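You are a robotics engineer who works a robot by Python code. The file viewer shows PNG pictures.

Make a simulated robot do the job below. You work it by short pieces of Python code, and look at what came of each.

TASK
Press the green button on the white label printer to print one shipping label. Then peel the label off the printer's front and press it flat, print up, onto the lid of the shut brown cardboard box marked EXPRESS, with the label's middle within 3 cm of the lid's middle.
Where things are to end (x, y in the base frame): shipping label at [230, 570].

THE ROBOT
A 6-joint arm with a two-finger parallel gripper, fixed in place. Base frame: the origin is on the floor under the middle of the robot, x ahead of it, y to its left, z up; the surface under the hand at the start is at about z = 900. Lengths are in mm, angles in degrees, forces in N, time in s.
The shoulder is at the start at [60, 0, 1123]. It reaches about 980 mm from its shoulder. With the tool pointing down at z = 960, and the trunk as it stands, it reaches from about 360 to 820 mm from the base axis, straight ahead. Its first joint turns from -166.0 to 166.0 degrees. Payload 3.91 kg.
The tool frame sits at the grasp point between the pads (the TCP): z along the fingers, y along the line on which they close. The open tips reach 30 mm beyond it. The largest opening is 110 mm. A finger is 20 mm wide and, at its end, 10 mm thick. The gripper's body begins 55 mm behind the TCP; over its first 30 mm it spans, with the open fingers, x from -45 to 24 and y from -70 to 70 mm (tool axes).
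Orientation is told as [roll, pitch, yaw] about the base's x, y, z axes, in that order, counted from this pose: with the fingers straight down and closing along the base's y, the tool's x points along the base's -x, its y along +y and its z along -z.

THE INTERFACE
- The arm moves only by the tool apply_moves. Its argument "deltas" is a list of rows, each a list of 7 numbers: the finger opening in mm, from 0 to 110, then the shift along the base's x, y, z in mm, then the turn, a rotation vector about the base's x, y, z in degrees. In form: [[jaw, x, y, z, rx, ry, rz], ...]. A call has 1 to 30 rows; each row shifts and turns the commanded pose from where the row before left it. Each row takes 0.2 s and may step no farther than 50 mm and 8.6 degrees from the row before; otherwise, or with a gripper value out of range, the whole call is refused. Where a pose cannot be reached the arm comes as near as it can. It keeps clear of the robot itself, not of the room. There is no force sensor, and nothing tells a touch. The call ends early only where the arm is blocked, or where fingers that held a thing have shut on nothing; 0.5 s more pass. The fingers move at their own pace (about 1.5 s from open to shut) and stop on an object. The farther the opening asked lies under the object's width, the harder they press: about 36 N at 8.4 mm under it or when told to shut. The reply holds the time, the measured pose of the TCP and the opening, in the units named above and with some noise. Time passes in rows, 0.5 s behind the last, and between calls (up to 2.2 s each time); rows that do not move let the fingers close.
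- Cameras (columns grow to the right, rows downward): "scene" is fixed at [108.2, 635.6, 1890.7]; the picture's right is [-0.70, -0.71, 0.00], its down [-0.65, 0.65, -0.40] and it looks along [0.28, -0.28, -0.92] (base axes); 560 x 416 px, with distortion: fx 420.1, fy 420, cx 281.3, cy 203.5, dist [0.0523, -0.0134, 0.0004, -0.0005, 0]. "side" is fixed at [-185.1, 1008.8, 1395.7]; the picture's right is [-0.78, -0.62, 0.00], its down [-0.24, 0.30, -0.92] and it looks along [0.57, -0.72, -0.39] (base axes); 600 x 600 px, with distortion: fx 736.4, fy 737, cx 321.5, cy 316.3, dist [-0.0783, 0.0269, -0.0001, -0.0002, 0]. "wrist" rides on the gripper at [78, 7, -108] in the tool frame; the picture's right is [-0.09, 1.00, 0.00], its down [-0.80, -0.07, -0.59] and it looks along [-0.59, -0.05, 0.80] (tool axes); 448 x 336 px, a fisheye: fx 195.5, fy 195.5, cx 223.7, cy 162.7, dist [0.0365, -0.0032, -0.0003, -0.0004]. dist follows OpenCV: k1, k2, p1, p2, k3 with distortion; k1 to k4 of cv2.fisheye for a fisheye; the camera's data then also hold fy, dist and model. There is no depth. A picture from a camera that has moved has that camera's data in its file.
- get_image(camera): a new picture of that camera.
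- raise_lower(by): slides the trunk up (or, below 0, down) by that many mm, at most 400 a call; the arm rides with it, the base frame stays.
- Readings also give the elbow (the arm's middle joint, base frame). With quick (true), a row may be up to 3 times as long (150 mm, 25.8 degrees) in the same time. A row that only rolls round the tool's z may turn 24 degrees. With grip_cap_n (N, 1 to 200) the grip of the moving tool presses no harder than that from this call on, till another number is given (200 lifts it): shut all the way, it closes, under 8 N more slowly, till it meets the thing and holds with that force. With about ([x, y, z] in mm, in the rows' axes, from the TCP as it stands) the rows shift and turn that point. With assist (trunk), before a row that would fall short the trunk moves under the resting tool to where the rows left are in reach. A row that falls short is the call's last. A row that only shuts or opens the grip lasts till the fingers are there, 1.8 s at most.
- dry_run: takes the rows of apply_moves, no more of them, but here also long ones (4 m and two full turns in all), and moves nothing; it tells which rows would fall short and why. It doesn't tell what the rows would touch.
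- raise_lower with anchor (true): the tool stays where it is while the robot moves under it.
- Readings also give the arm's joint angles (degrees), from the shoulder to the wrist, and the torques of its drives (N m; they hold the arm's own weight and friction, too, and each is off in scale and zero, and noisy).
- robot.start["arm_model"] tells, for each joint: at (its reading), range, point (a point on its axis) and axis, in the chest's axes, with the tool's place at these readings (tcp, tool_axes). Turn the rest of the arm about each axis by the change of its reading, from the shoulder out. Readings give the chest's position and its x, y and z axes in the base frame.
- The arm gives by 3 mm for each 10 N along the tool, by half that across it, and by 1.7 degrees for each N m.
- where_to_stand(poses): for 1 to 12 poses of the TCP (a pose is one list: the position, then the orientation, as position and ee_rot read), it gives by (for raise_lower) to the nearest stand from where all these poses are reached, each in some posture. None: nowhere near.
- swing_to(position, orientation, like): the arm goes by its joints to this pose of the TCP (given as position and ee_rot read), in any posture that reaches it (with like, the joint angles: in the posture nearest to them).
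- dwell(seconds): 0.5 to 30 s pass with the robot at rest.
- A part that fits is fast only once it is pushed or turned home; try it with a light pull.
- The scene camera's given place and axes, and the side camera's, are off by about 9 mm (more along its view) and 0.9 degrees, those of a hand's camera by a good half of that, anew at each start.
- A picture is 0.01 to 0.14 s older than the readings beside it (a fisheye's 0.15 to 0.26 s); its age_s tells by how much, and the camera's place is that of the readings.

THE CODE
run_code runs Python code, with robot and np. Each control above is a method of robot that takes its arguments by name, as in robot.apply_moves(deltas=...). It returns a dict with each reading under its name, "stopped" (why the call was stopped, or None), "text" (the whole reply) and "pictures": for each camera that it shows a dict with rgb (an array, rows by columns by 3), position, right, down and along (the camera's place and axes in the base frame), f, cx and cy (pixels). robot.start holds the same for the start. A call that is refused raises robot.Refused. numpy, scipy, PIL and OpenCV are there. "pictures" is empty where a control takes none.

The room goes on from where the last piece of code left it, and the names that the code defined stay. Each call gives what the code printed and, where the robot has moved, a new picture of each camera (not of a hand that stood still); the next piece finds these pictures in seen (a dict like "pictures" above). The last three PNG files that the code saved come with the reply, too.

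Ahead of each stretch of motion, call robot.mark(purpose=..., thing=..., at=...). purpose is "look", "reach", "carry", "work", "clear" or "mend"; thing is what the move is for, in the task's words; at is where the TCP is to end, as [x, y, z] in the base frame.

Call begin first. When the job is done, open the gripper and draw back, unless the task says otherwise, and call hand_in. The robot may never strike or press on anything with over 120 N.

Request:
begin()

```text
The code runs in /workdir/runs/start0.
clock: 0.0
position: [446.2, 132.4, 1243.8]
ee_rot: [0.0, 0.0, 0.1]
opening: 110.1
joint angles: [-18.9, 0.9, 0.0, 106.0, 0.0, 73.1, 18.9]
joint torques: [0.82, -13.41, 0.47, -10.32, 0.03, -0.02, 0.13]
elbow: [100.5, 14.3, 1519.1]
trunk travel left (down, up): [-548.0, 62.0]
chest position: [-0.5, -0.5, 1122.1]
chest axes: [[1.0, 0.0002, -0.0001], [-0.0002, 1.0, 0.0], [0.0001, 0.0, 1.0]]
at 0 s; pictures: scene, wrist, side
```

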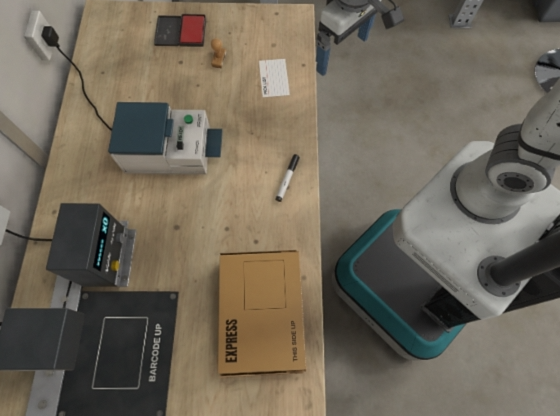

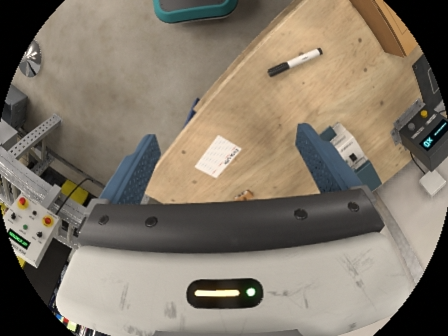

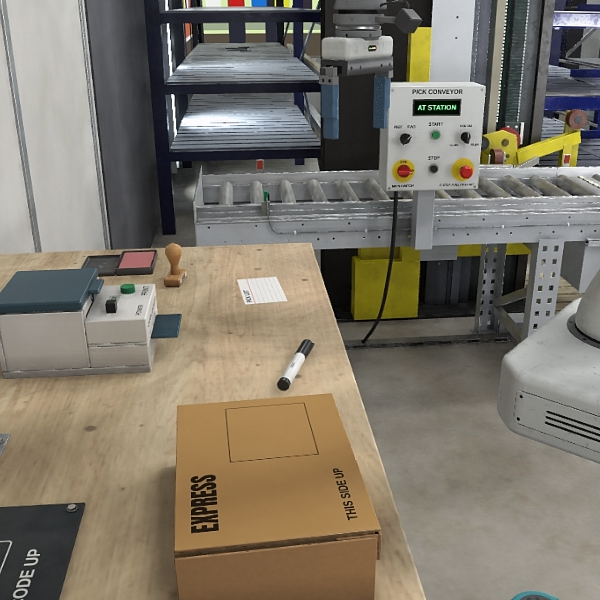

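```python
import cv2, json
from PIL import Image
print(robot.start.keys())
print(robot.start['arm_model'])
P0=robot.start['pictures']
for k,v in P0.items():
    print(k,{a:b for a,b in v.items() if a!='rgb'})
def crop(pic,box,s,name):
    im=pic['rgb'] if isinstance(pic,dict) else pic
    x0,y0,x1,y1=box
    c=cv2.resize(np.ascontiguousarray(im[y0:y1,x0:x1]).astype(np.uint8),None,fx=s,fy=s,interpolation=cv2.INTER_CUBIC)
    Image.fromarray(c).save(name)
crop(P0['scene'],(100,85,240,190),7,'a.png')
crop(P0['side'],(0,250,200,390),5,'b.png')
crop(P0['wrist'],(290,100,400,200),8,'c.png')
```

```text
dict_keys(['stopped', 'text', 'clock', 'position', 'ee_rot', 'opening', 'joint angles', 'joint torques', 'elbow', 'trunk travel left (down, up)', 'chest position', 'chest axes', 'pictures', 'arm_model'])
{'at': [-18.88, 0.86, 0.0, 106.02, -0.01, 73.12, 18.86], 'range': [[-164.0, 164.0], [-84.0, 118.0], [0.0, 0.0], [2.0, 147.0], [-164.0, 164.0], [-115.0, 115.0], [-172.0, 172.0]], 'point': [[59.9, 0.0, -159.8], [59.9, 0.0, 0.2], [61.6, 0.5, 120.1], [101.4, 14.1, 399.5], [219.0, 54.3, 401.3], [446.8, 132.2, 328.3], [446.8, 132.2, 258.3]], 'axis': [[0.0001, 0.0, -1.0], [-0.3235, 0.9462, 0.0], [0.0, 0.0, 0.0], [-0.3235, 0.9462, 0.0], [0.9055, 0.3096, -0.2903], [-0.3235, 0.9462, -0.0001], [0.0001, 0.0, -1.0]], 'slides': [False, False, False, False, False, False, False], 'tcp': [446.8, 132.2, 123.3], 'tool_axes': [[-1.0, -0.0003, -0.0001], [-0.0003, 1.0, 0.0], [0.0001, 0.0, -1.0]]}
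scene {'position': array([ 108.2,  635.6, 1890.7]), 'right': array([-0.7038, -0.7104,  0.    ]), 'down': array([-0.6524,  0.6464, -0.3956]), 'along': array([ 0.2811, -0.2785, -0.9184]), 'f': 420.1, 'cx': 281.3, 'cy': 203.5, 'fy': 420.0, 'dist': array([ 0.0523, -0.0134,  0.0004, -0.0005,  0.    ]), 'model': 'radial', 'age_s': 0.114}
wrist {'position': array([ 369.3,  138.1, 1354.1]), 'right': array([0.0877, 0.9962, 0.    ]), 'down': array([ 0.8004, -0.0704,  0.5953]), 'along': array([ 0.593 , -0.0521, -0.8035]), 'f': 195.5, 'cx': 223.7, 'cy': 162.7, 'fy': 195.5, 'dist': array([ 0.0365, -0.0032, -0.0003, -0.0004]), 'model': 'fisheye', 'age_s': 0.178}
side {'position': array([-185.1, 1008.8, 1395.7]), 'right': array([-0.7831, -0.6219,  0.    ]), 'down': array([-0.2422,  0.3049, -0.9211]), 'along': array([ 0.5728, -0.7212, -0.3894]), 'f': 736.4, 'cx': 321.5, 'cy': 316.3, 'fy': 737.0, 'dist': array([-0.0783,  0.0269, -0.0001, -0.0002,  0.    ]), 'model': 'radial', 'age_s': 0.127}
at 0 s; pictures: a.png, b.png, c.png
```

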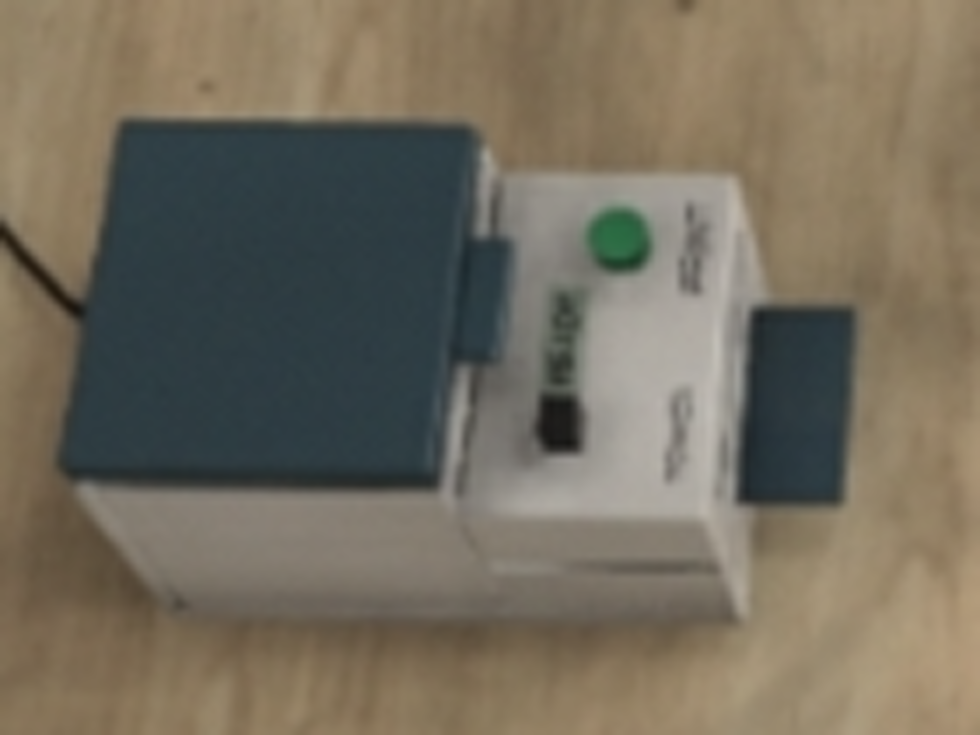

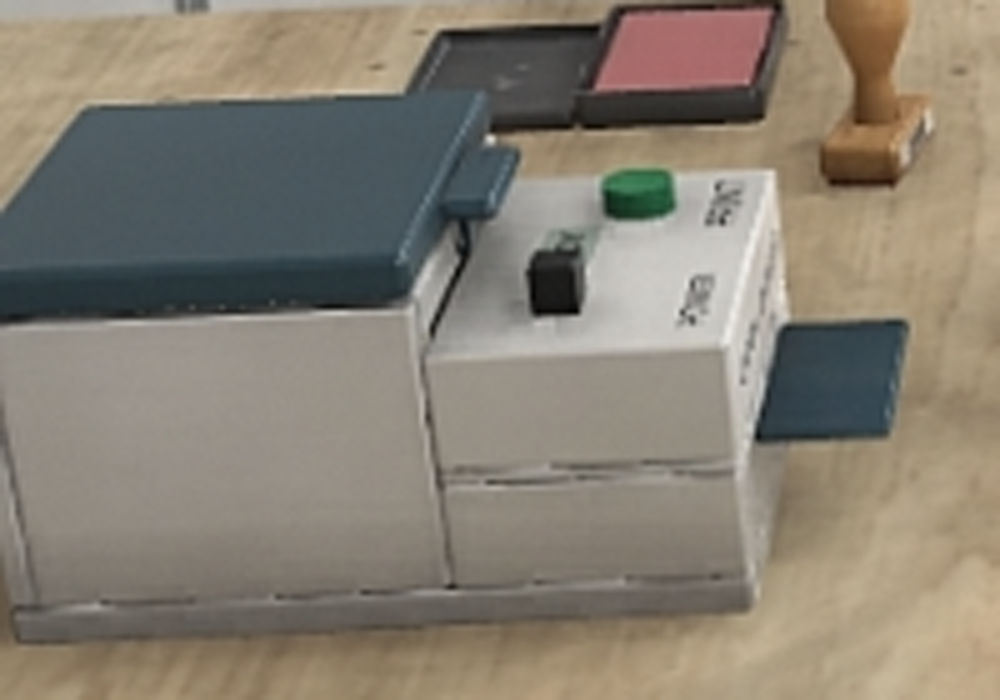

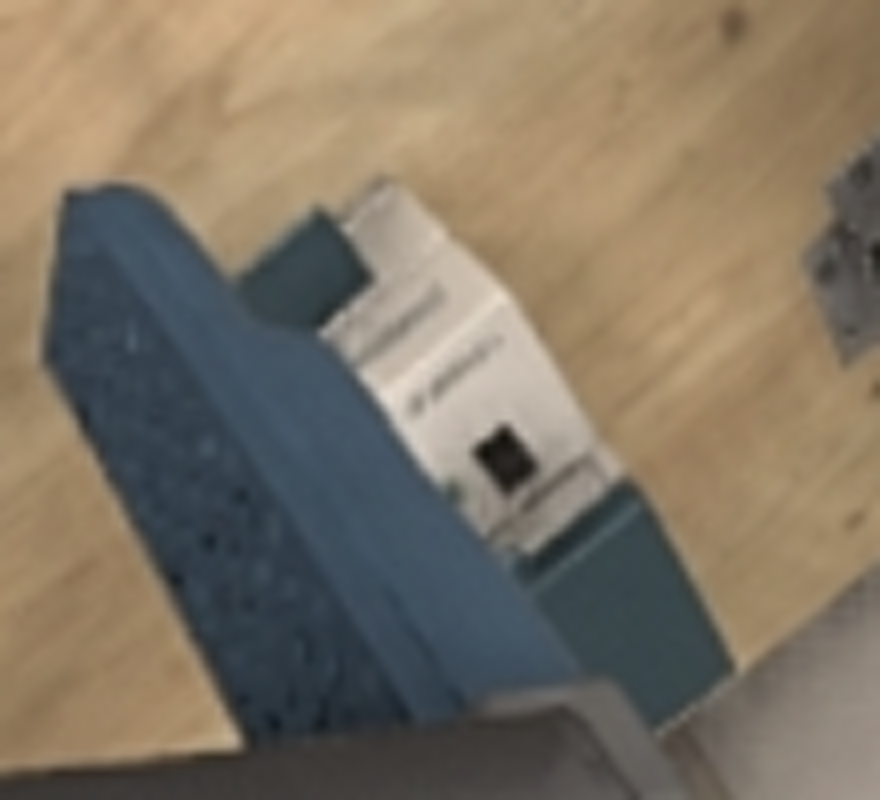

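```python
from scipy.spatial.transform import Rotation as Rot
from scipy.optimize import least_squares
np.set_printoptions(precision=1,suppress=True)
def Kof(p): return np.array([[p['f'],0,p['cx']],[0,p['fy'],p['cy']],[0,0,1.]])
def Rof(p):
    R=np.array([p['right'],p['down'],p['along']],float)
    u,s,vt=np.linalg.svd(R); return u@vt
def ray(p,uv):
    a=np.array(uv,float).reshape(1,1,2)
    if p['model']=='fisheye': n=cv2.fisheye.undistortPoints(a,Kof(p),np.array(p['dist'],float)).ravel()
    else: n=cv2.undistortPoints(a,Kof(p),np.array(p['dist'],float)).ravel()
    d=Rof(p).T@np.array([n[0],n[1],1]); return np.array(p['position'],float),d/np.linalg.norm(d)
def proj(p,X):
    X=np.atleast_2d(np.array(X,float)); c=(X-p['position'])@Rof(p).T
    if p['model']=='fisheye':
        r=np.hypot(c[:,0],c[:,1]); th=np.arctan2(r,c[:,2]); k=p['dist']
        td=th*(1+k[0]*th**2+k[1]*th**4+k[2]*th**6+k[3]*th**8)
        return np.c_[p['f']*td*c[:,0]/r+p['cx'],p['fy']*td*c[:,1]/r+p['cy']]
    return cv2.projectPoints(c,np.zeros(3),np.zeros(3),Kof(p),np.array(p['dist'],float))[0].reshape(-1,2)
def onz(p,uv,z):
    o,d=ray(p,uv); return o+d*(z-o[2])/d[2]
def tri(obs):
    A=np.zeros((3,3));b=np.zeros(3);rs=[ray(p,uv) for p,uv in obs]
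    for o,d in rs:
        M=np.eye(3)-np.outer(d,d);A+=M;b+=M@o
    X=np.linalg.solve(A,b)
    return X,np.array([np.linalg.norm(np.cross(X-o,d)) for o,d in rs])
def un(box,s,uv): return ((uv[0]+.5)/s-.5+box[0],(uv[1]+.5)/s-.5+box[1])
sc,sd,wr=P0['scene'],P0['side'],P0['wrist']
A=lambda u,v:un((100,85),7,(u,v)); B=lambda u,v:un((0,250),5,(u,v)); C=lambda u,v:un((290,100),8,(u,v))
pts={'btn':(A(617,236),B(638,182)),'pow':(A(558,422),B(556,260)),
'top_fl':(A(708,516),B(725,348)),'top_fr':(A(735,175),B(773,171)),
'shelf_l':(A(843,503),B(890,433)),'shelf_r':(A(856,309),B(907,322)),'shelf_l0':(A(738,502),B(757,435)),
'lid_fl':(A(437,474),B(405,262)),'lid_fr':(A(475,126),B(485,92)),'lid_br':(A(122,120),B(85,108)),'base_fl':(A(745,620),B(753,607)),
'box1':((220,254),(177,405)),'box2':((298,251),(331,394)),'box3':((305,371),(381,532)),'box4':((219,374),(174,553)),
'pl1':((259,61),(237,279)),'pl2':((285,59),(276,276)),'pl3':((289,95),(287,301)),'pl4':((263,96),(245,304))}
for k,(a,b) in pts.items(): print(k,*tri([(sc,a),(sd,b)]))
print(proj(wr,[tri([(sc,pts[k][0]),(sd,pts[k][1])])[0] for k in ['pow','shelf_l','top_fl','pl1','pl2','pl3','pl4']]),C(507,460),C(320,205),C(503,290))
crop(sc,(200,235,330,390),6,'a.png')
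crop(sd,(160,380,400,600),4,'b.png')
crop(wr,(150,0,448,220),4,'c.png')
```

```text
btn [711.9 366.2 998.2] [2.4 2.4]
pow [ 662.5  432.5 1005.3] [2.1 2.1]
top_fl [608.7 415.8 986.3] [1.4 1.4]
top_fr [709.8 315.2 987.3] [2. 2.]
shelf_l [600.6 366.4 944.6] [2.3 2.3]
shelf_r [659.4 307.5 945.6] [2.3 2.3]
shelf_l0 [627.4 394.1 946.2] [1.9 1.9]
lid_fl [ 668.   477.7 1017.4] [1.6 1.6]
lid_fr [ 769.5  378.4 1018.6] [2.1 2.1]
lid_br [ 858.2  465.7 1018.5] [2.5 2.5]
base_fl [610.9 414.3 902.6] [2. 2.]
box1 [395.2 542.9 980. ] [1.1 1.1]
box2 [276.4 413.2 979.1] [2. 2.]
box3 [ 92.3 581.1 979.7] [2.5 2.5]
box4 [211.3 707.9 977.9] [0.4 0.4]
pl1 [782.4  58.  905.4] [2. 2.]
pl2 [733.7  -1.9 905.5] [1.5 1.5]
pl3 [634.4  80.4 902.9] [2. 2.]
pl4 [685.5 135.6 901.7] [1.4 1.4]
[[348.3 165.2]
 [321.5 133.2]
 [344.8 143.6]
 [209.8 184.8]
 [188.1 174.1]
 [210.9 143.2]
 [232.6 157. ]] (352.9375, 157.0625) (329.5625, 125.1875) (352.4375, 135.8125)
at 0 s; pictures: a.png, b.png, c.png
```

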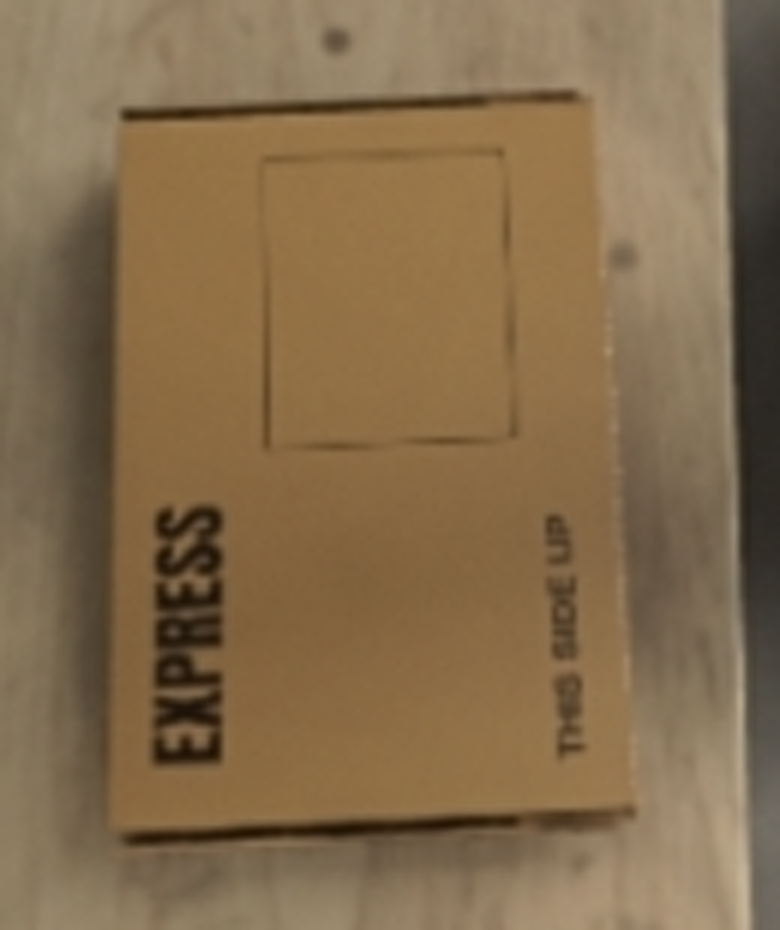

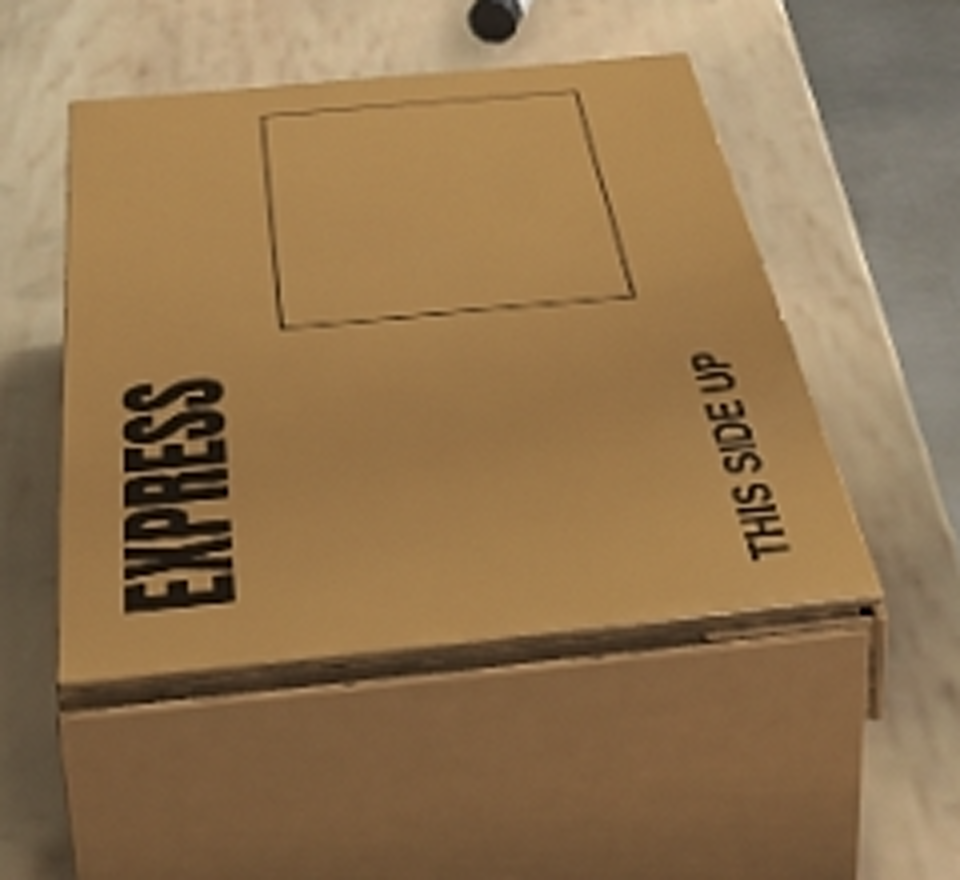

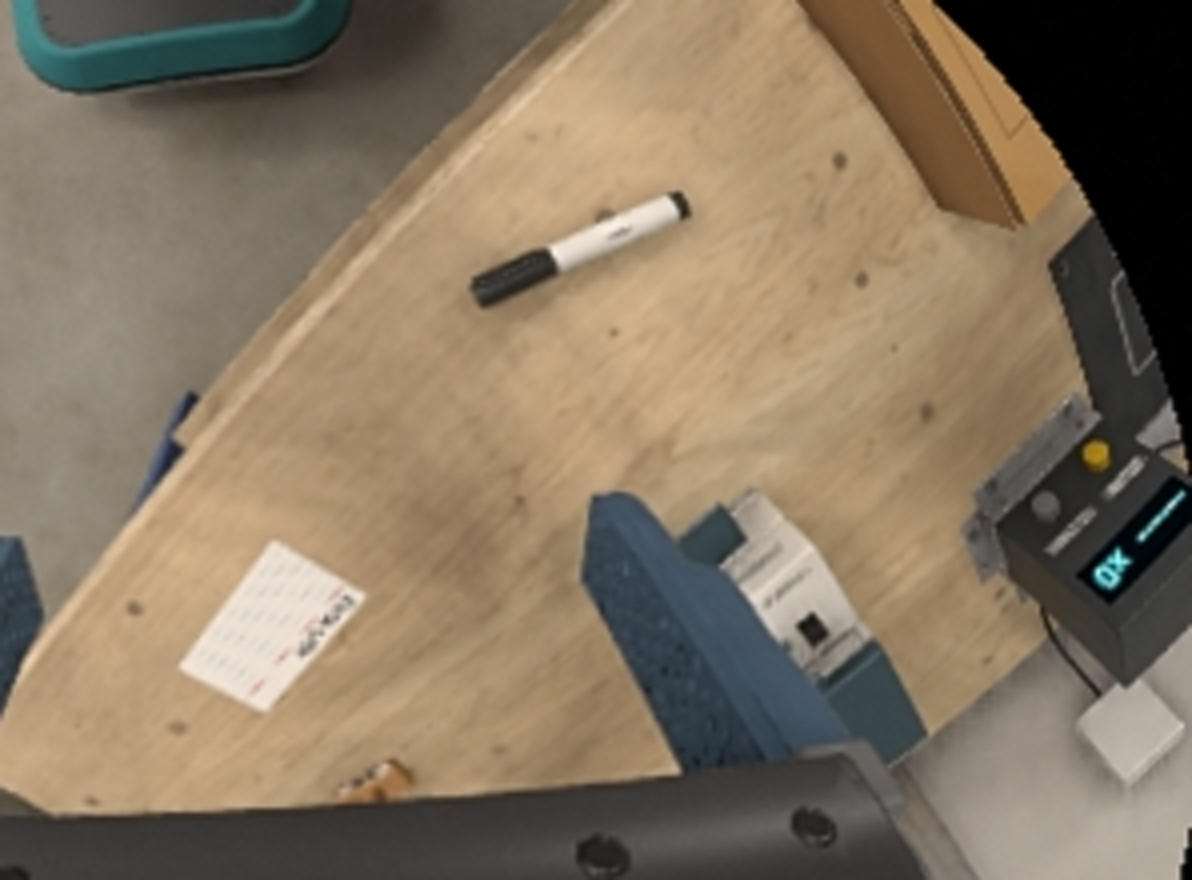

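```python
def avg(cam,n=6):
    ps=[robot.get_image(camera=cam)['pictures'][cam] for i in range(n)]
    p=dict(ps[-1]); p['rgb']=np.clip(np.mean([q['rgb'].astype(float) for q in ps],0)+.5,0,255).astype(np.uint8)
    for k in ['position','right','down','along']: p[k]=np.mean([q[k] for q in ps],0)
    return p
r=robot.get_image(camera='wrist'); print(r.keys(), r['text'])
sc,sd,wr=avg('scene'),avg('side'),avg('wrist')
print(wr['position'])
crop(sc,(300,0,420,90),8,'a.png')
crop(sd,(305,0,435,150),6,'b.png')
crop(sc,(60,0,340,300),4,'c.png')
```

```text
dict_keys(['stopped', 'text', 'taken', 'pictures']) taken
[ 369.3  138.1 1354.1]
at 0 s; pictures: a.png, b.png, c.png
```

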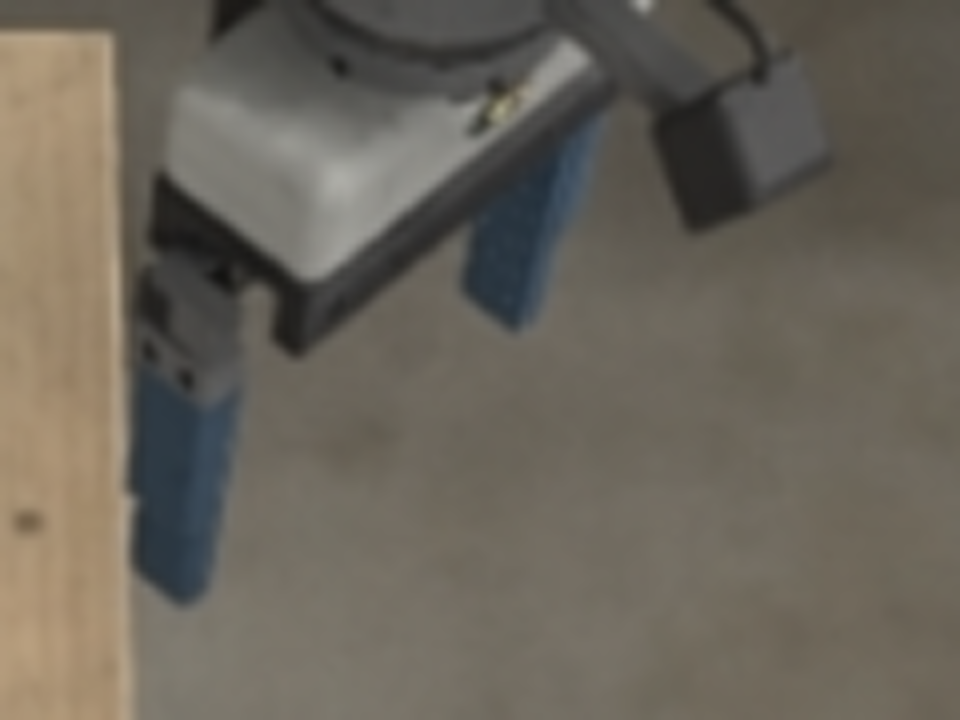

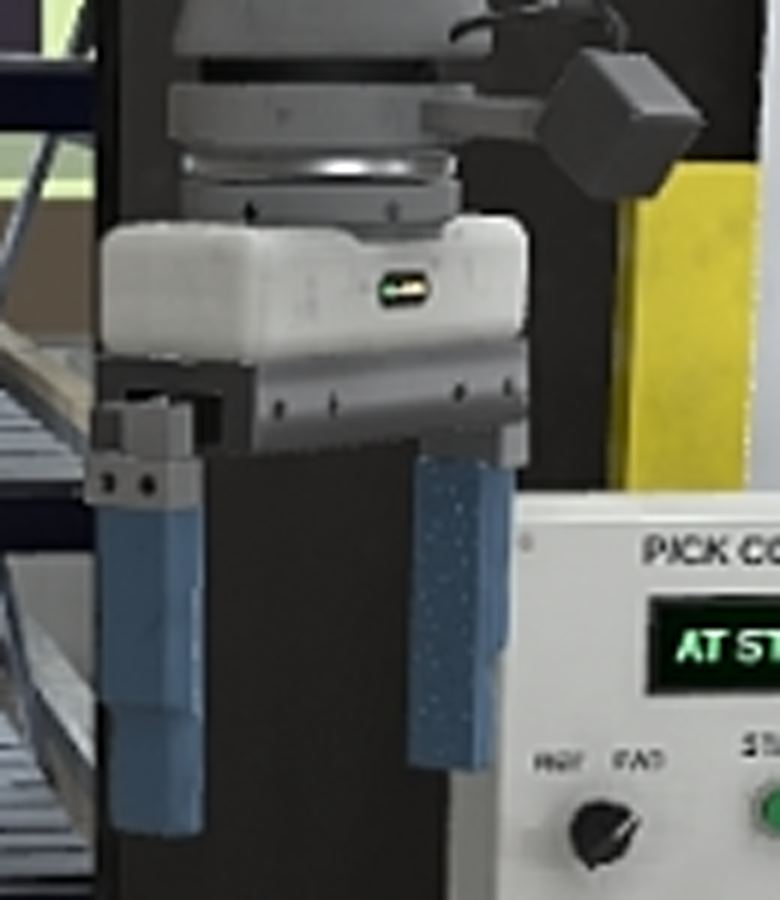

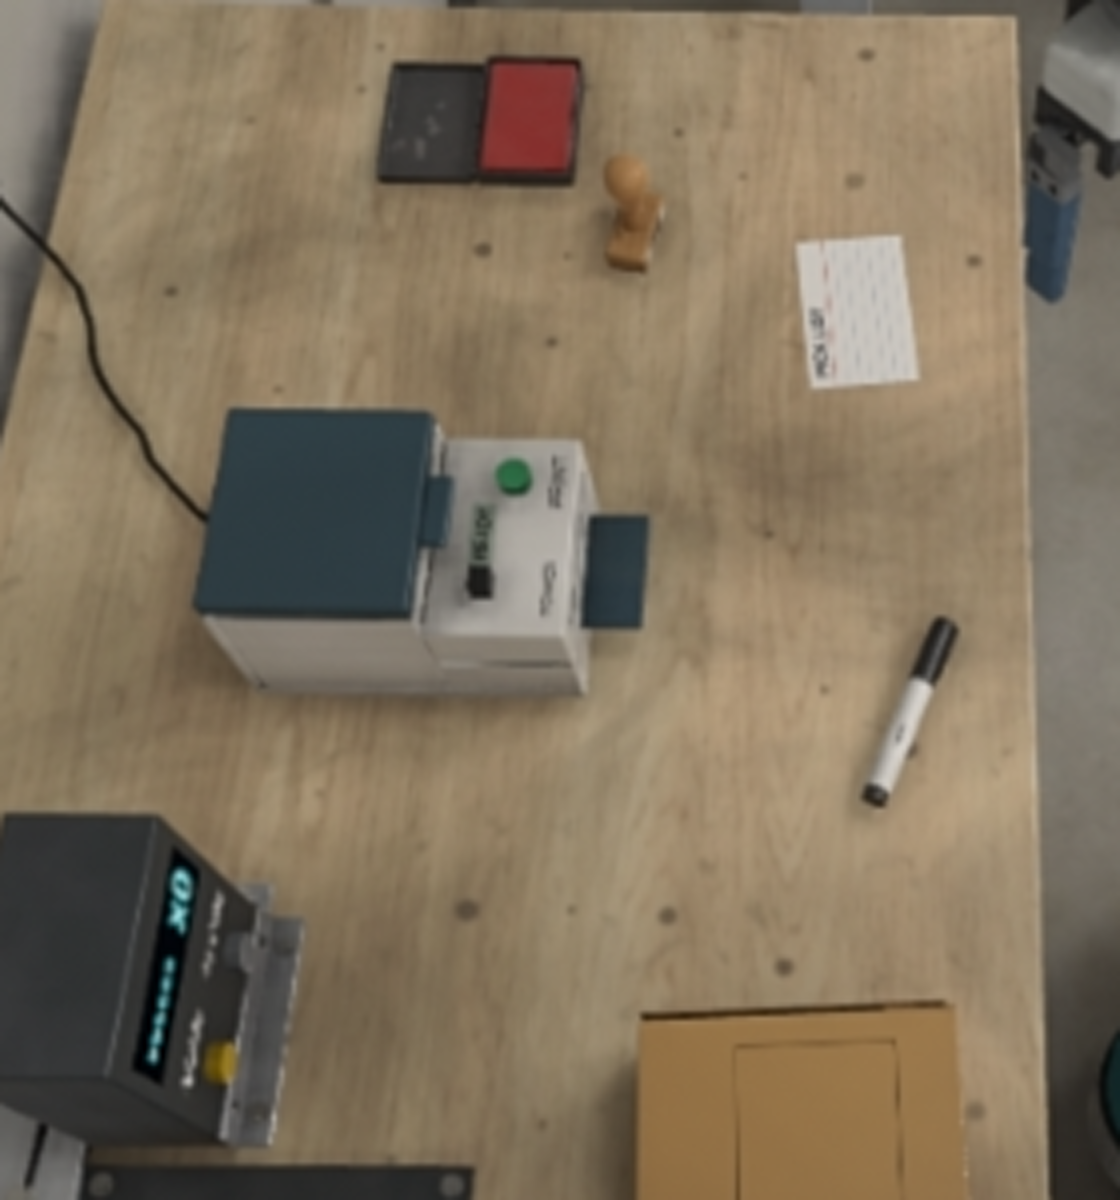

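```python
crop(sd,(0,230,400,470),3,'a.png')
crop(wr,(100,90,380,220),5,'b.png')
crop(sd,(220,230,360,400),7,'c.png')
```

```text
at 0 s; pictures: a.png, b.png, c.png
```

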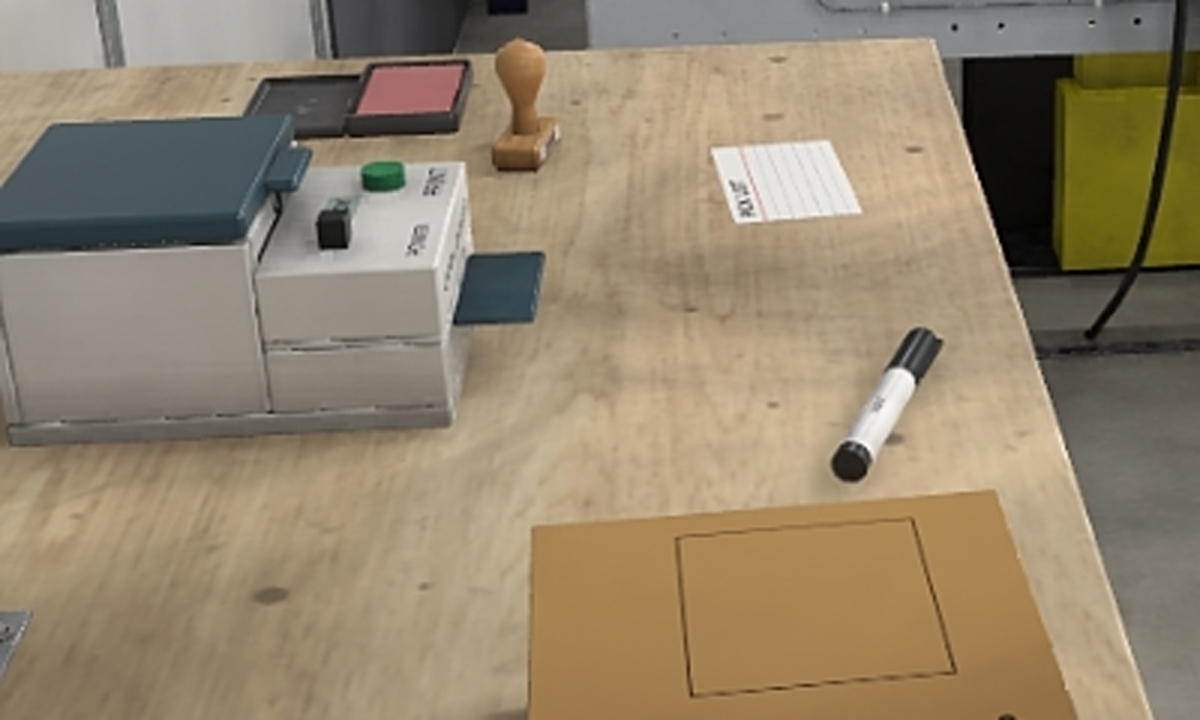

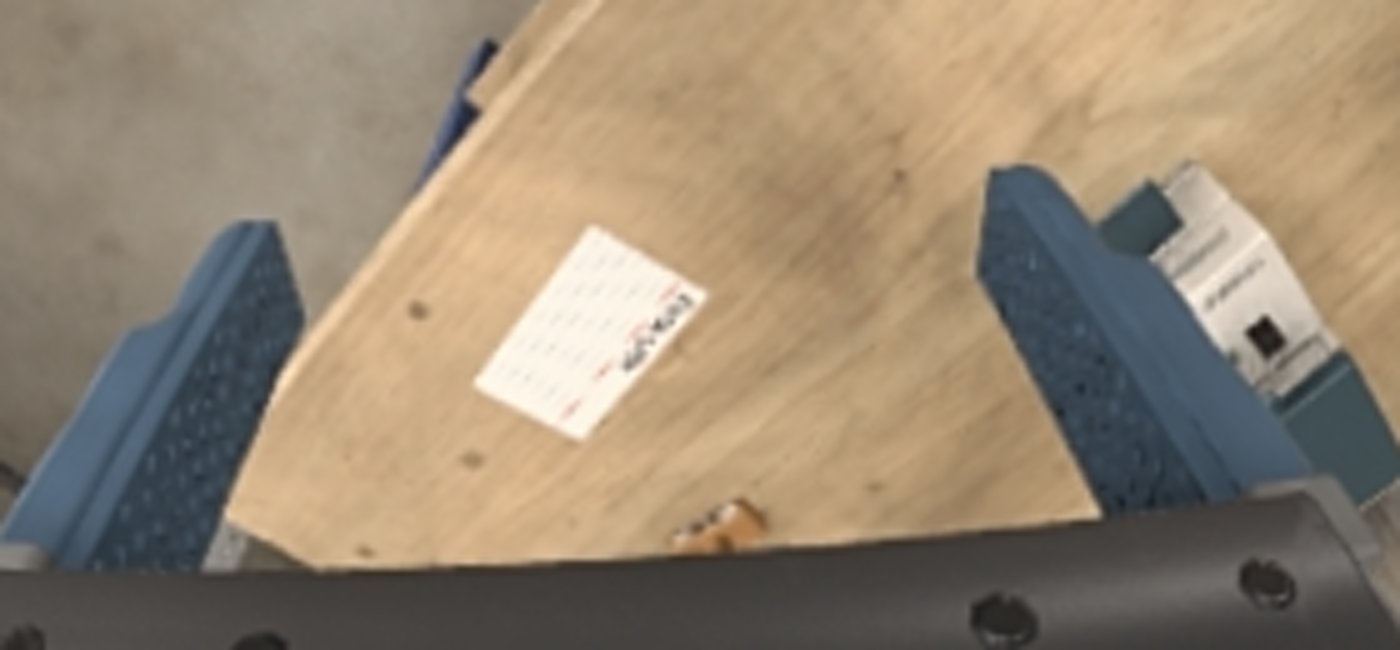

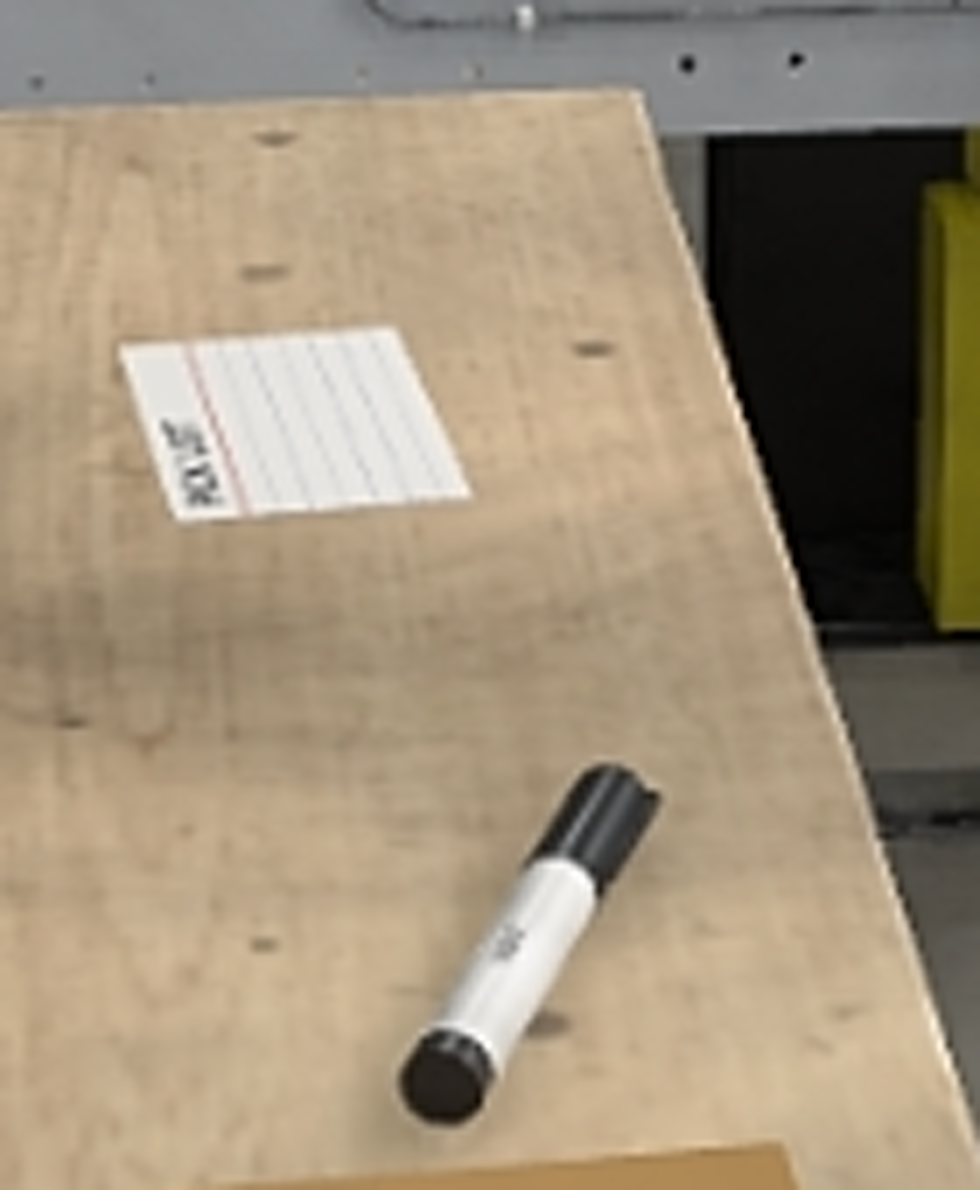

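```python
R0=np.diag([-1.,1,-1])
def Rtool(rpy): return Rot.from_euler('xyz',rpy,degrees=True).as_matrix()@R0
def rpy_of(R): return Rot.from_matrix(R@R0.T).as_euler('xyz',degrees=True)
st=robot.start
Rt=Rtool(st['ee_rot']); 
print(Rt.T@(wr['position']-np.array(st['position'])), (Rof(wr)@Rt).round(3).tolist())
S4=lambda u,v:un((60,0),4,(u,v)); D3=lambda u,v:un((0,230),3,(u,v)); D7=lambda u,v:un((220,230),7,(u,v))
W5=lambda u,v:un((100,90),5,(u,v)); W4=lambda u,v:un((150,0),4,(u,v))
S6=lambda u,v:un((200,235),6,(u,v)); D4=lambda u,v:un((160,380),4,(u,v))
S8=lambda u,v:un((300,0),8,(u,v)); D6=lambda u,v:un((305,0),6,(u,v))
views={'sc':('scene',sc),'sd':('side',sd),'w0':('wrist',wr)}
obs={
'pl1':dict(sc=S4(796,242),sd=D7(119,346),w0=W5(582,441)),
'pl2':dict(sc=S4(901,235),sd=D7(395,326),w0=W5(473,383)),
'pl3':dict(sc=S4(919,380),sd=D7(473,496),w0=W5(593,224)),
'pl4':dict(sc=S4(811,389),sd=D7(179,523),w0=W5(709,292)),
'k1':dict(sc=S4(974,261),sd=D7(593,348),w0=W5(418,311)),
'k2':dict(sc=S4(854,181),sd=D7(264,272),w0=W5(472,460)),
'k3':dict(sc=S4(866,54),sd=D7(274,138),w0=W5(365,552)),
'k4':dict(sc=S4(768,534),sd=D7(70,722),w0=W5(900,177)),
'k5':dict(sc=S4(825,690),sd=D7(263,944),w0=W4(614,331)),
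'k6':dict(sc=S4(466,909),sd=D3(271,595),w0=W4(927,411)),
'k7':dict(sc=S4(572,910),sd=D3(424,586),w0=W4(894,348)),
'k8':dict(sc=S4(667,915),w0=W4(861,280)),
'k9':dict(sc=S4(784,967),w0=W4(840,160)),
'kc':dict(sc=S4(1016,16),sd=D7(638,90)),
'btn':dict(sc=A(617,236),sd=B(638,182)),
'pow':dict(sc=A(558,422),sd=B(556,260)),
'top_fl':dict(sc=A(708,516),sd=B(725,348),w0=C(503,290)),
'top_fr':dict(sc=A(735,175),sd=B(773,171)),
'shelf_l':dict(sc=A(843,503),sd=B(890,433),w0=C(320,205)),
'shelf_r':dict(sc=A(856,309),sd=B(907,322)),
'shelf_l0':dict(sc=A(738,502),sd=B(757,435),w0=C(373,277)),
'lid_fl':dict(sc=A(437,474),sd=B(405,262)),'lid_fr':dict(sc=A(475,126),sd=B(485,92)),'lid_br':dict(sc=A(122,120),sd=B(85,108)),
'base_fl':dict(sc=A(745,620),sd=B(753,607),w0=C(385,175)),
'box1':dict(sc=S6(121,120),sd=D4(70,102)),'box2':dict(sc=S6(592,100),sd=D4(689,54)),
'box3':dict(sc=S6(634,806),sd=D4(882,597)),'box4':dict(sc=S6(113,832),sd=D4(58,683)),
'sq1':dict(sc=S6(261,159),sd=D4(262,118)),'sq2':dict(sc=S6(503,151),sd=D4(577,91)),'sq3':dict(sc=S6(516,437),sd=D4(635,296)),'sq4':dict(sc=S6(268,448),sd=D4(282,329)),
}
table=[k for k in obs if k[0]=='k' or k[:2]=='pl']
pt0=np.array([446.4,132.1,1244.8]); Rt0=Rtool([0,0,0.03])
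T=lambda x,y,z:pt0+Rt0@np.array([x,y,z])
known=[('w0',T(10,55,30),W5(990,170),1.5),('w0',T(-10,55,30),W5(977,272),1.5),('w0',T(10,-55,30),W5(275,222),1.5),('w0',T(-10,-55,30),W5(305,322),1.5),
('sd',T(-10,-55,30),D6(408,767),1),('sd',T(10,-55,30),D6(475,771),1),('sd',T(-10,65,30),D6(110,830),1),('sd',T(10,55,30),D6(205,831),1),
('sc',T(-10,-55,30),S8(463,290),1),('sc',T(10,-55,30),S8(517,335),1),('sc',T(-10,65,30),S8(131,566),1),('sc',T(10,55,30),S8(209,592),1)]
def corr(p,cam,x):
    i={'scene':0,'side':6,'wrist':12}[cam]; d=x[i:i+6]
    R=Rof(p); q=dict(p); q['position']=p['position']+R.T@d[:3]
    R2=Rot.from_rotvec(np.radians(d[3:])).as_matrix()@R
    q['right'],q['down'],q['along']=R2; return q
def BA(verbose=True):
    names=list(obs)
    X0=np.array([tri([(views[v][1],uv) for v,uv in obs[k].items()])[0] for k in names])
    def res(x,rep=False):
        cs={v:corr(p,c,x) for v,(c,p) in views.items()}
        X=dict(zip(names,x[19:].reshape(-1,3))); r=[]
        r+=list(x[0:3]/[5,5,8])+list(x[3:6]/.55)+list(x[6:9]/[5,5,8])+list(x[9:12]/.55)+list(x[12:15]/[3,3,4])+list(x[15:18]/.35)+[(x[18]-900)/3]
        for v in cs:
            ks=[k for k in names if v in obs[k]]
            if not ks: continue
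            e=proj(cs[v],[X[k] for k in ks])-np.array([obs[k][v] for k in ks])
            r+=list(e.ravel()/(0.4 if v in('sc','sd') else 0.6))
            if rep: print(v,'rms',e.std().round(2),[(k,a) for k,a in zip(ks,e) if abs(a).max()>1])
        for k in table: r.append((X[k][2]-x[18])/.5)
        for v,Xk,uv,s in known:
            e=proj(cs[v],Xk)[0]-uv; r+=list(e/s)
            if rep: print(v,e,end=';')
        return np.array(r)
    x0=np.r_[np.zeros(18),900,X0.ravel()]
    s=least_squares(res,x0,loss='soft_l1',f_scale=2); x=s.x
    if verbose: res(x,True); print('\n',x[:19].round(2).tolist())
    cov=np.linalg.inv(s.jac.T@s.jac); sg=np.sqrt(np.diag(cov))[19:].reshape(-1,3)
    return x[:19],dict(zip(names,x[19:].reshape(-1,3))),dict(zip(names,sg))
cal,X,SG=BA()
for k in X: print(k,X[k],SG[k])
print(np.mean([X['box%d'%i] for i in (1,2,3,4)],0))
```

```text
[  76.9    5.8 -110.3] [[-0.089, 0.996, -0.0], [-0.8, -0.072, -0.595], [-0.593, -0.053, 0.804]]
sc rms 0.14 []
sd rms 0.1 []
w0 rms 0.16 []
w0 [-1.1 -1.1];w0 [-1.1  0.6];w0 [ 0.4 -0.7];w0 [0.7 0.2];sd [-0.2 -0.4];sd [-0.3  0.3];sd [ 0.3 -0.3];sd [0.3 0.1];sc [-1.1  0.3];sc [-0.3  0.3];sc [-0.6 -0.1];sc [ 0.6 -0.3];
 [-3.04, -0.37, 12.7, 1.2, -0.28, 0.18, 0.33, 4.4, -0.54, 0.46, 0.02, -0.0, -1.65, -2.36, 7.95, 0.2, -0.27, 0.05, 900.17]
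pl1 [758.5  81.3 900.3] [2.7 2.1 1.9]
pl2 [709.8  22.8 900.3] [2.4 2.2 1.9]
pl3 [611.8 102.9 900.3] [1.9 1.8 1.9]
pl4 [658.6 161.6 900.2] [2.1 1.8 1.9]
k1 [656.6   1.5 900.2] [2.2 2.1 1.9]
k2 [768.9  12.3 900.2] [2.7 2.3 1.9]
k3 [849.6 -78.7 900.2] [3.3 2.8 1.9]
k4 [595.1 263.3 900.1] [1.9 1.7 1.9]
k5 [484.1 317.2 900.2] [1.7 1.7 1.9]
k6 [529.  576.8 900.2] [2.4 2.5 1.9]
k7 [484.2 531.6 900.2] [2.1 2.4 1.9]
k8 [440.8 492.5 900.1] [2.  2.3 1.9]
k9 [366.4 464.3 900.1] [2.  2.2 1.9]
kc [ 795.3 -187.4  900. ] [3.1 3.2 1.9]
btn [688.9 382.  993.7] [2.5 2.1 2. ]
pow [ 641.5  446.4 1000.9] [2.4 2.2 1.9]
top_fl [588.9 430.4 982.6] [2.  2.  1.8]
top_fr [686.6 332.4 982.9] [2.5 2.1 2. ]
shelf_l [579.7 382.5 941.9] [2.  1.9 1.9]
shelf_r [637.  325.  942.3] [2.4 2.  2.1]
shelf_l0 [606.5 409.3 943. ] [2.1 2.  1.9]
lid_fl [ 647.3  490.7 1013. ] [2.4 2.3 1.9]
lid_fr [ 745.   394.2 1013.7] [2.7 2.2 2.1]
lid_br [ 830.9  479.9 1013.8] [3.3 2.5 2.4]
base_fl [589.  430.3 901.5] [2.2 2.1 2.1]
box1 [379.9 555.  977.9] [2.  2.4 1.7]
box2 [263.  425.7 977.4] [1.8 2.1 1.8]
box3 [ 85.4 587.7 978.4] [2.6 2.8 1.9]
box4 [201.6 715.8 978.8] [2.6 3.1 1.8]
sq1 [332.3 527.7 977.8] [2.  2.3 1.7]
sq2 [272.9 463.5 978.8] [1.9 2.1 1.7]
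sq3 [197.2 532.1 978.8] [2.1 2.4 1.8]
sq4 [255.7 596.5 978.4] [2.2 2.6 1.8]
[232.5 571.1 978.1]
at 0 s; pictures: none, as the robot has not moved
```

```python
from scipy.spatial.transform import Slerp
from scipy.interpolate import CubicSpline, PchipInterpolator
cmd={'p':pt0.copy(),'R':Rt0.copy(),'j':110.}
def rows_from(poses,jaws):
    p,R=cmd['p'],cmd['R'];rows=[]
    for (q,Q),j in zip(poses,jaws):
        rows.append([float(j),*map(float,q-p),*map(float,Rot.from_matrix(Q@R.T).as_rotvec(degrees=True))]);p,R=q,Q
    return rows
def ease(n):
    if n<=2: return np.arange(1,n+1)/n
    v=np.minimum(np.minimum(np.arange(n)+.7,np.arange(n)[::-1]+.7),2.2); return np.cumsum(v)/v.sum()
def bez(ctrl,n):
    ctrl=np.array(ctrl,float);t=np.linspace(0,1,400)[:,None];c=[np.tile(a,(400,1)) for a in ctrl]
    while len(c)>1: c=[(1-t)*a+t*b for a,b in zip(c[:-1],c[1:])]
    c=c[0];s=np.r_[0,np.cumsum(np.linalg.norm(np.diff(c,axis=0),axis=1))]
    if s[-1]<1e-6: return [ctrl[-1]]*n
    return [np.array([np.interp(e*s[-1],s,c[:,i]) for i in range(3)]) for e in ease(n)]
def path(p,R,n,via=(),p0=None,Rs=None):
    p0=cmd['p'] if p0 is None else p0; Rs=cmd['R'] if Rs is None else Rs
    ps=bez([p0,*via,p],n); sl=Slerp([0,1],Rot.from_matrix([Rs,R]))
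    return list(zip(ps,sl(np.clip(ease(n),0,1)).as_matrix()))
def go(poses,jaw,**kw):
    global last
    jaws=[jaw]*len(poses) if np.isscalar(jaw) else jaw
    last=robot.apply_moves(deltas=rows_from(poses,jaws),**kw)
    cmd['p'],cmd['R'],cmd['j']=poses[-1][0].copy(),poses[-1][1].copy(),jaws[-1]
    print(last['text']);print('stopped',last['stopped'],'cmd',cmd['p'],rpy_of(cmd['R']));return last
Rb=Rtool([0,0,-45]); pb=X['btn']+[0,0,30+22]
pp=path(pb,Rb,11,via=[pb+[-15,-15,110]])
d=robot.dry_run(deltas=rows_from(pp+[(pb-[0,0,32],Rb)],[0]*12));print(d['text'])
print(np.array(rows_from(pp,[0]*11)))
```

```text
every row is in reach
[[  0.    9.7  10.   -3.8   0.    0.   -1.6]
 [  0.   23.4  24.2  -9.7   0.    0.   -3.8]
 [  0.   30.1  31.  -13.5   0.    0.   -4.9]
 [  0.   29.8  30.7 -14.8   0.    0.   -4.9]
 [  0.   29.4  30.3 -16.4   0.    0.   -4.9]
 [  0.   28.8  29.7 -18.5   0.    0.   -4.9]
 [  0.   27.8  28.7 -21.4   0.    0.   -4.9]
 [  0.   26.1  26.9 -25.4   0.    0.   -4.9]
 [  0.   22.6  23.2 -31.6   0.    0.   -4.9]
 [  0.   12.2  12.5 -30.2   0.    0.   -3.8]
 [  0.    2.8   2.8 -13.9   0.    0.   -1.6]]
at 0 s; pictures: scene, wrist, side
```

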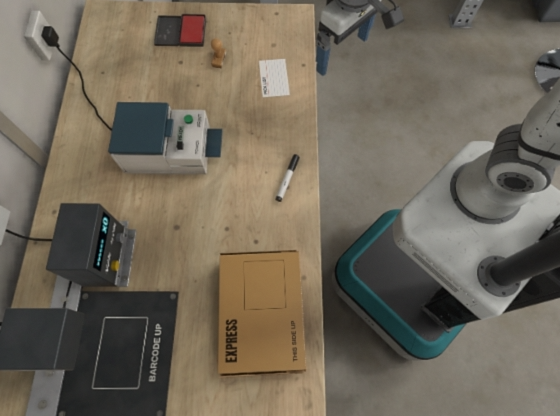

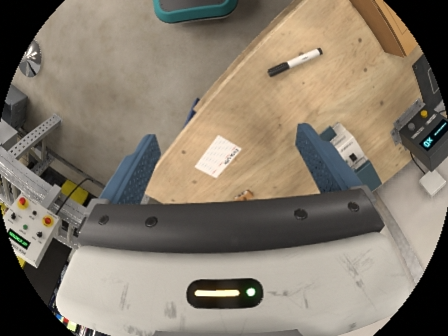

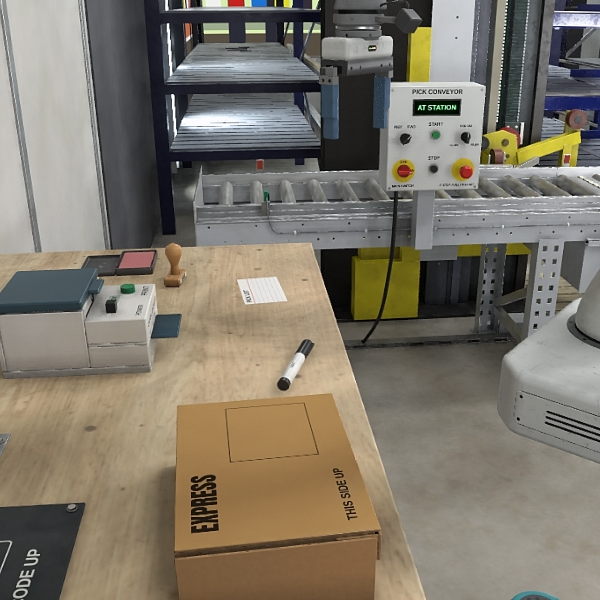

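```python
robot.mark(purpose='reach',thing='green button',at=pb.round(1).tolist())
go(pp,0)
sc1,sd1,w1=avg('scene',4),avg('side',4),avg('wrist',4); r1=last
crop(w1,(0,0,448,230),3,'a.png')
crop(sd1,(40,180,220,380),5,'b.png')
crop(sc1,(120,30,260,190),6,'c.png')
```

```text
clock: 2.7
position: [689.3, 382.4, 1047.3]
ee_rot: [0.2, 0.2, -44.8]
opening: 0.3
joint angles: [-31.2, 60.2, 0.0, 41.3, 0.3, 78.4, 76.1]
joint torques: [1.39, -37.42, 0.4, -10.14, 0.1, -0.15, 0.09]
elbow: [373.6, 190.8, 1286.6]
joints allow a turn about the tool's z of: [90.0, -240.0]
trunk travel left (down, up): [-548.0, 62.0]
chest position: [-0.4, -0.5, 1122.1]
chest axes: [[1.0, 0.0001, -0.0002], [-0.0001, 1.0, -0.0001], [0.0002, 0.0001, 1.0]]
stopped None cmd [ 688.9  382.  1045.7] [  0.   0. -45.]
at 3 s; pictures: scene, wrist, side, a.png, b.png, c.png
```

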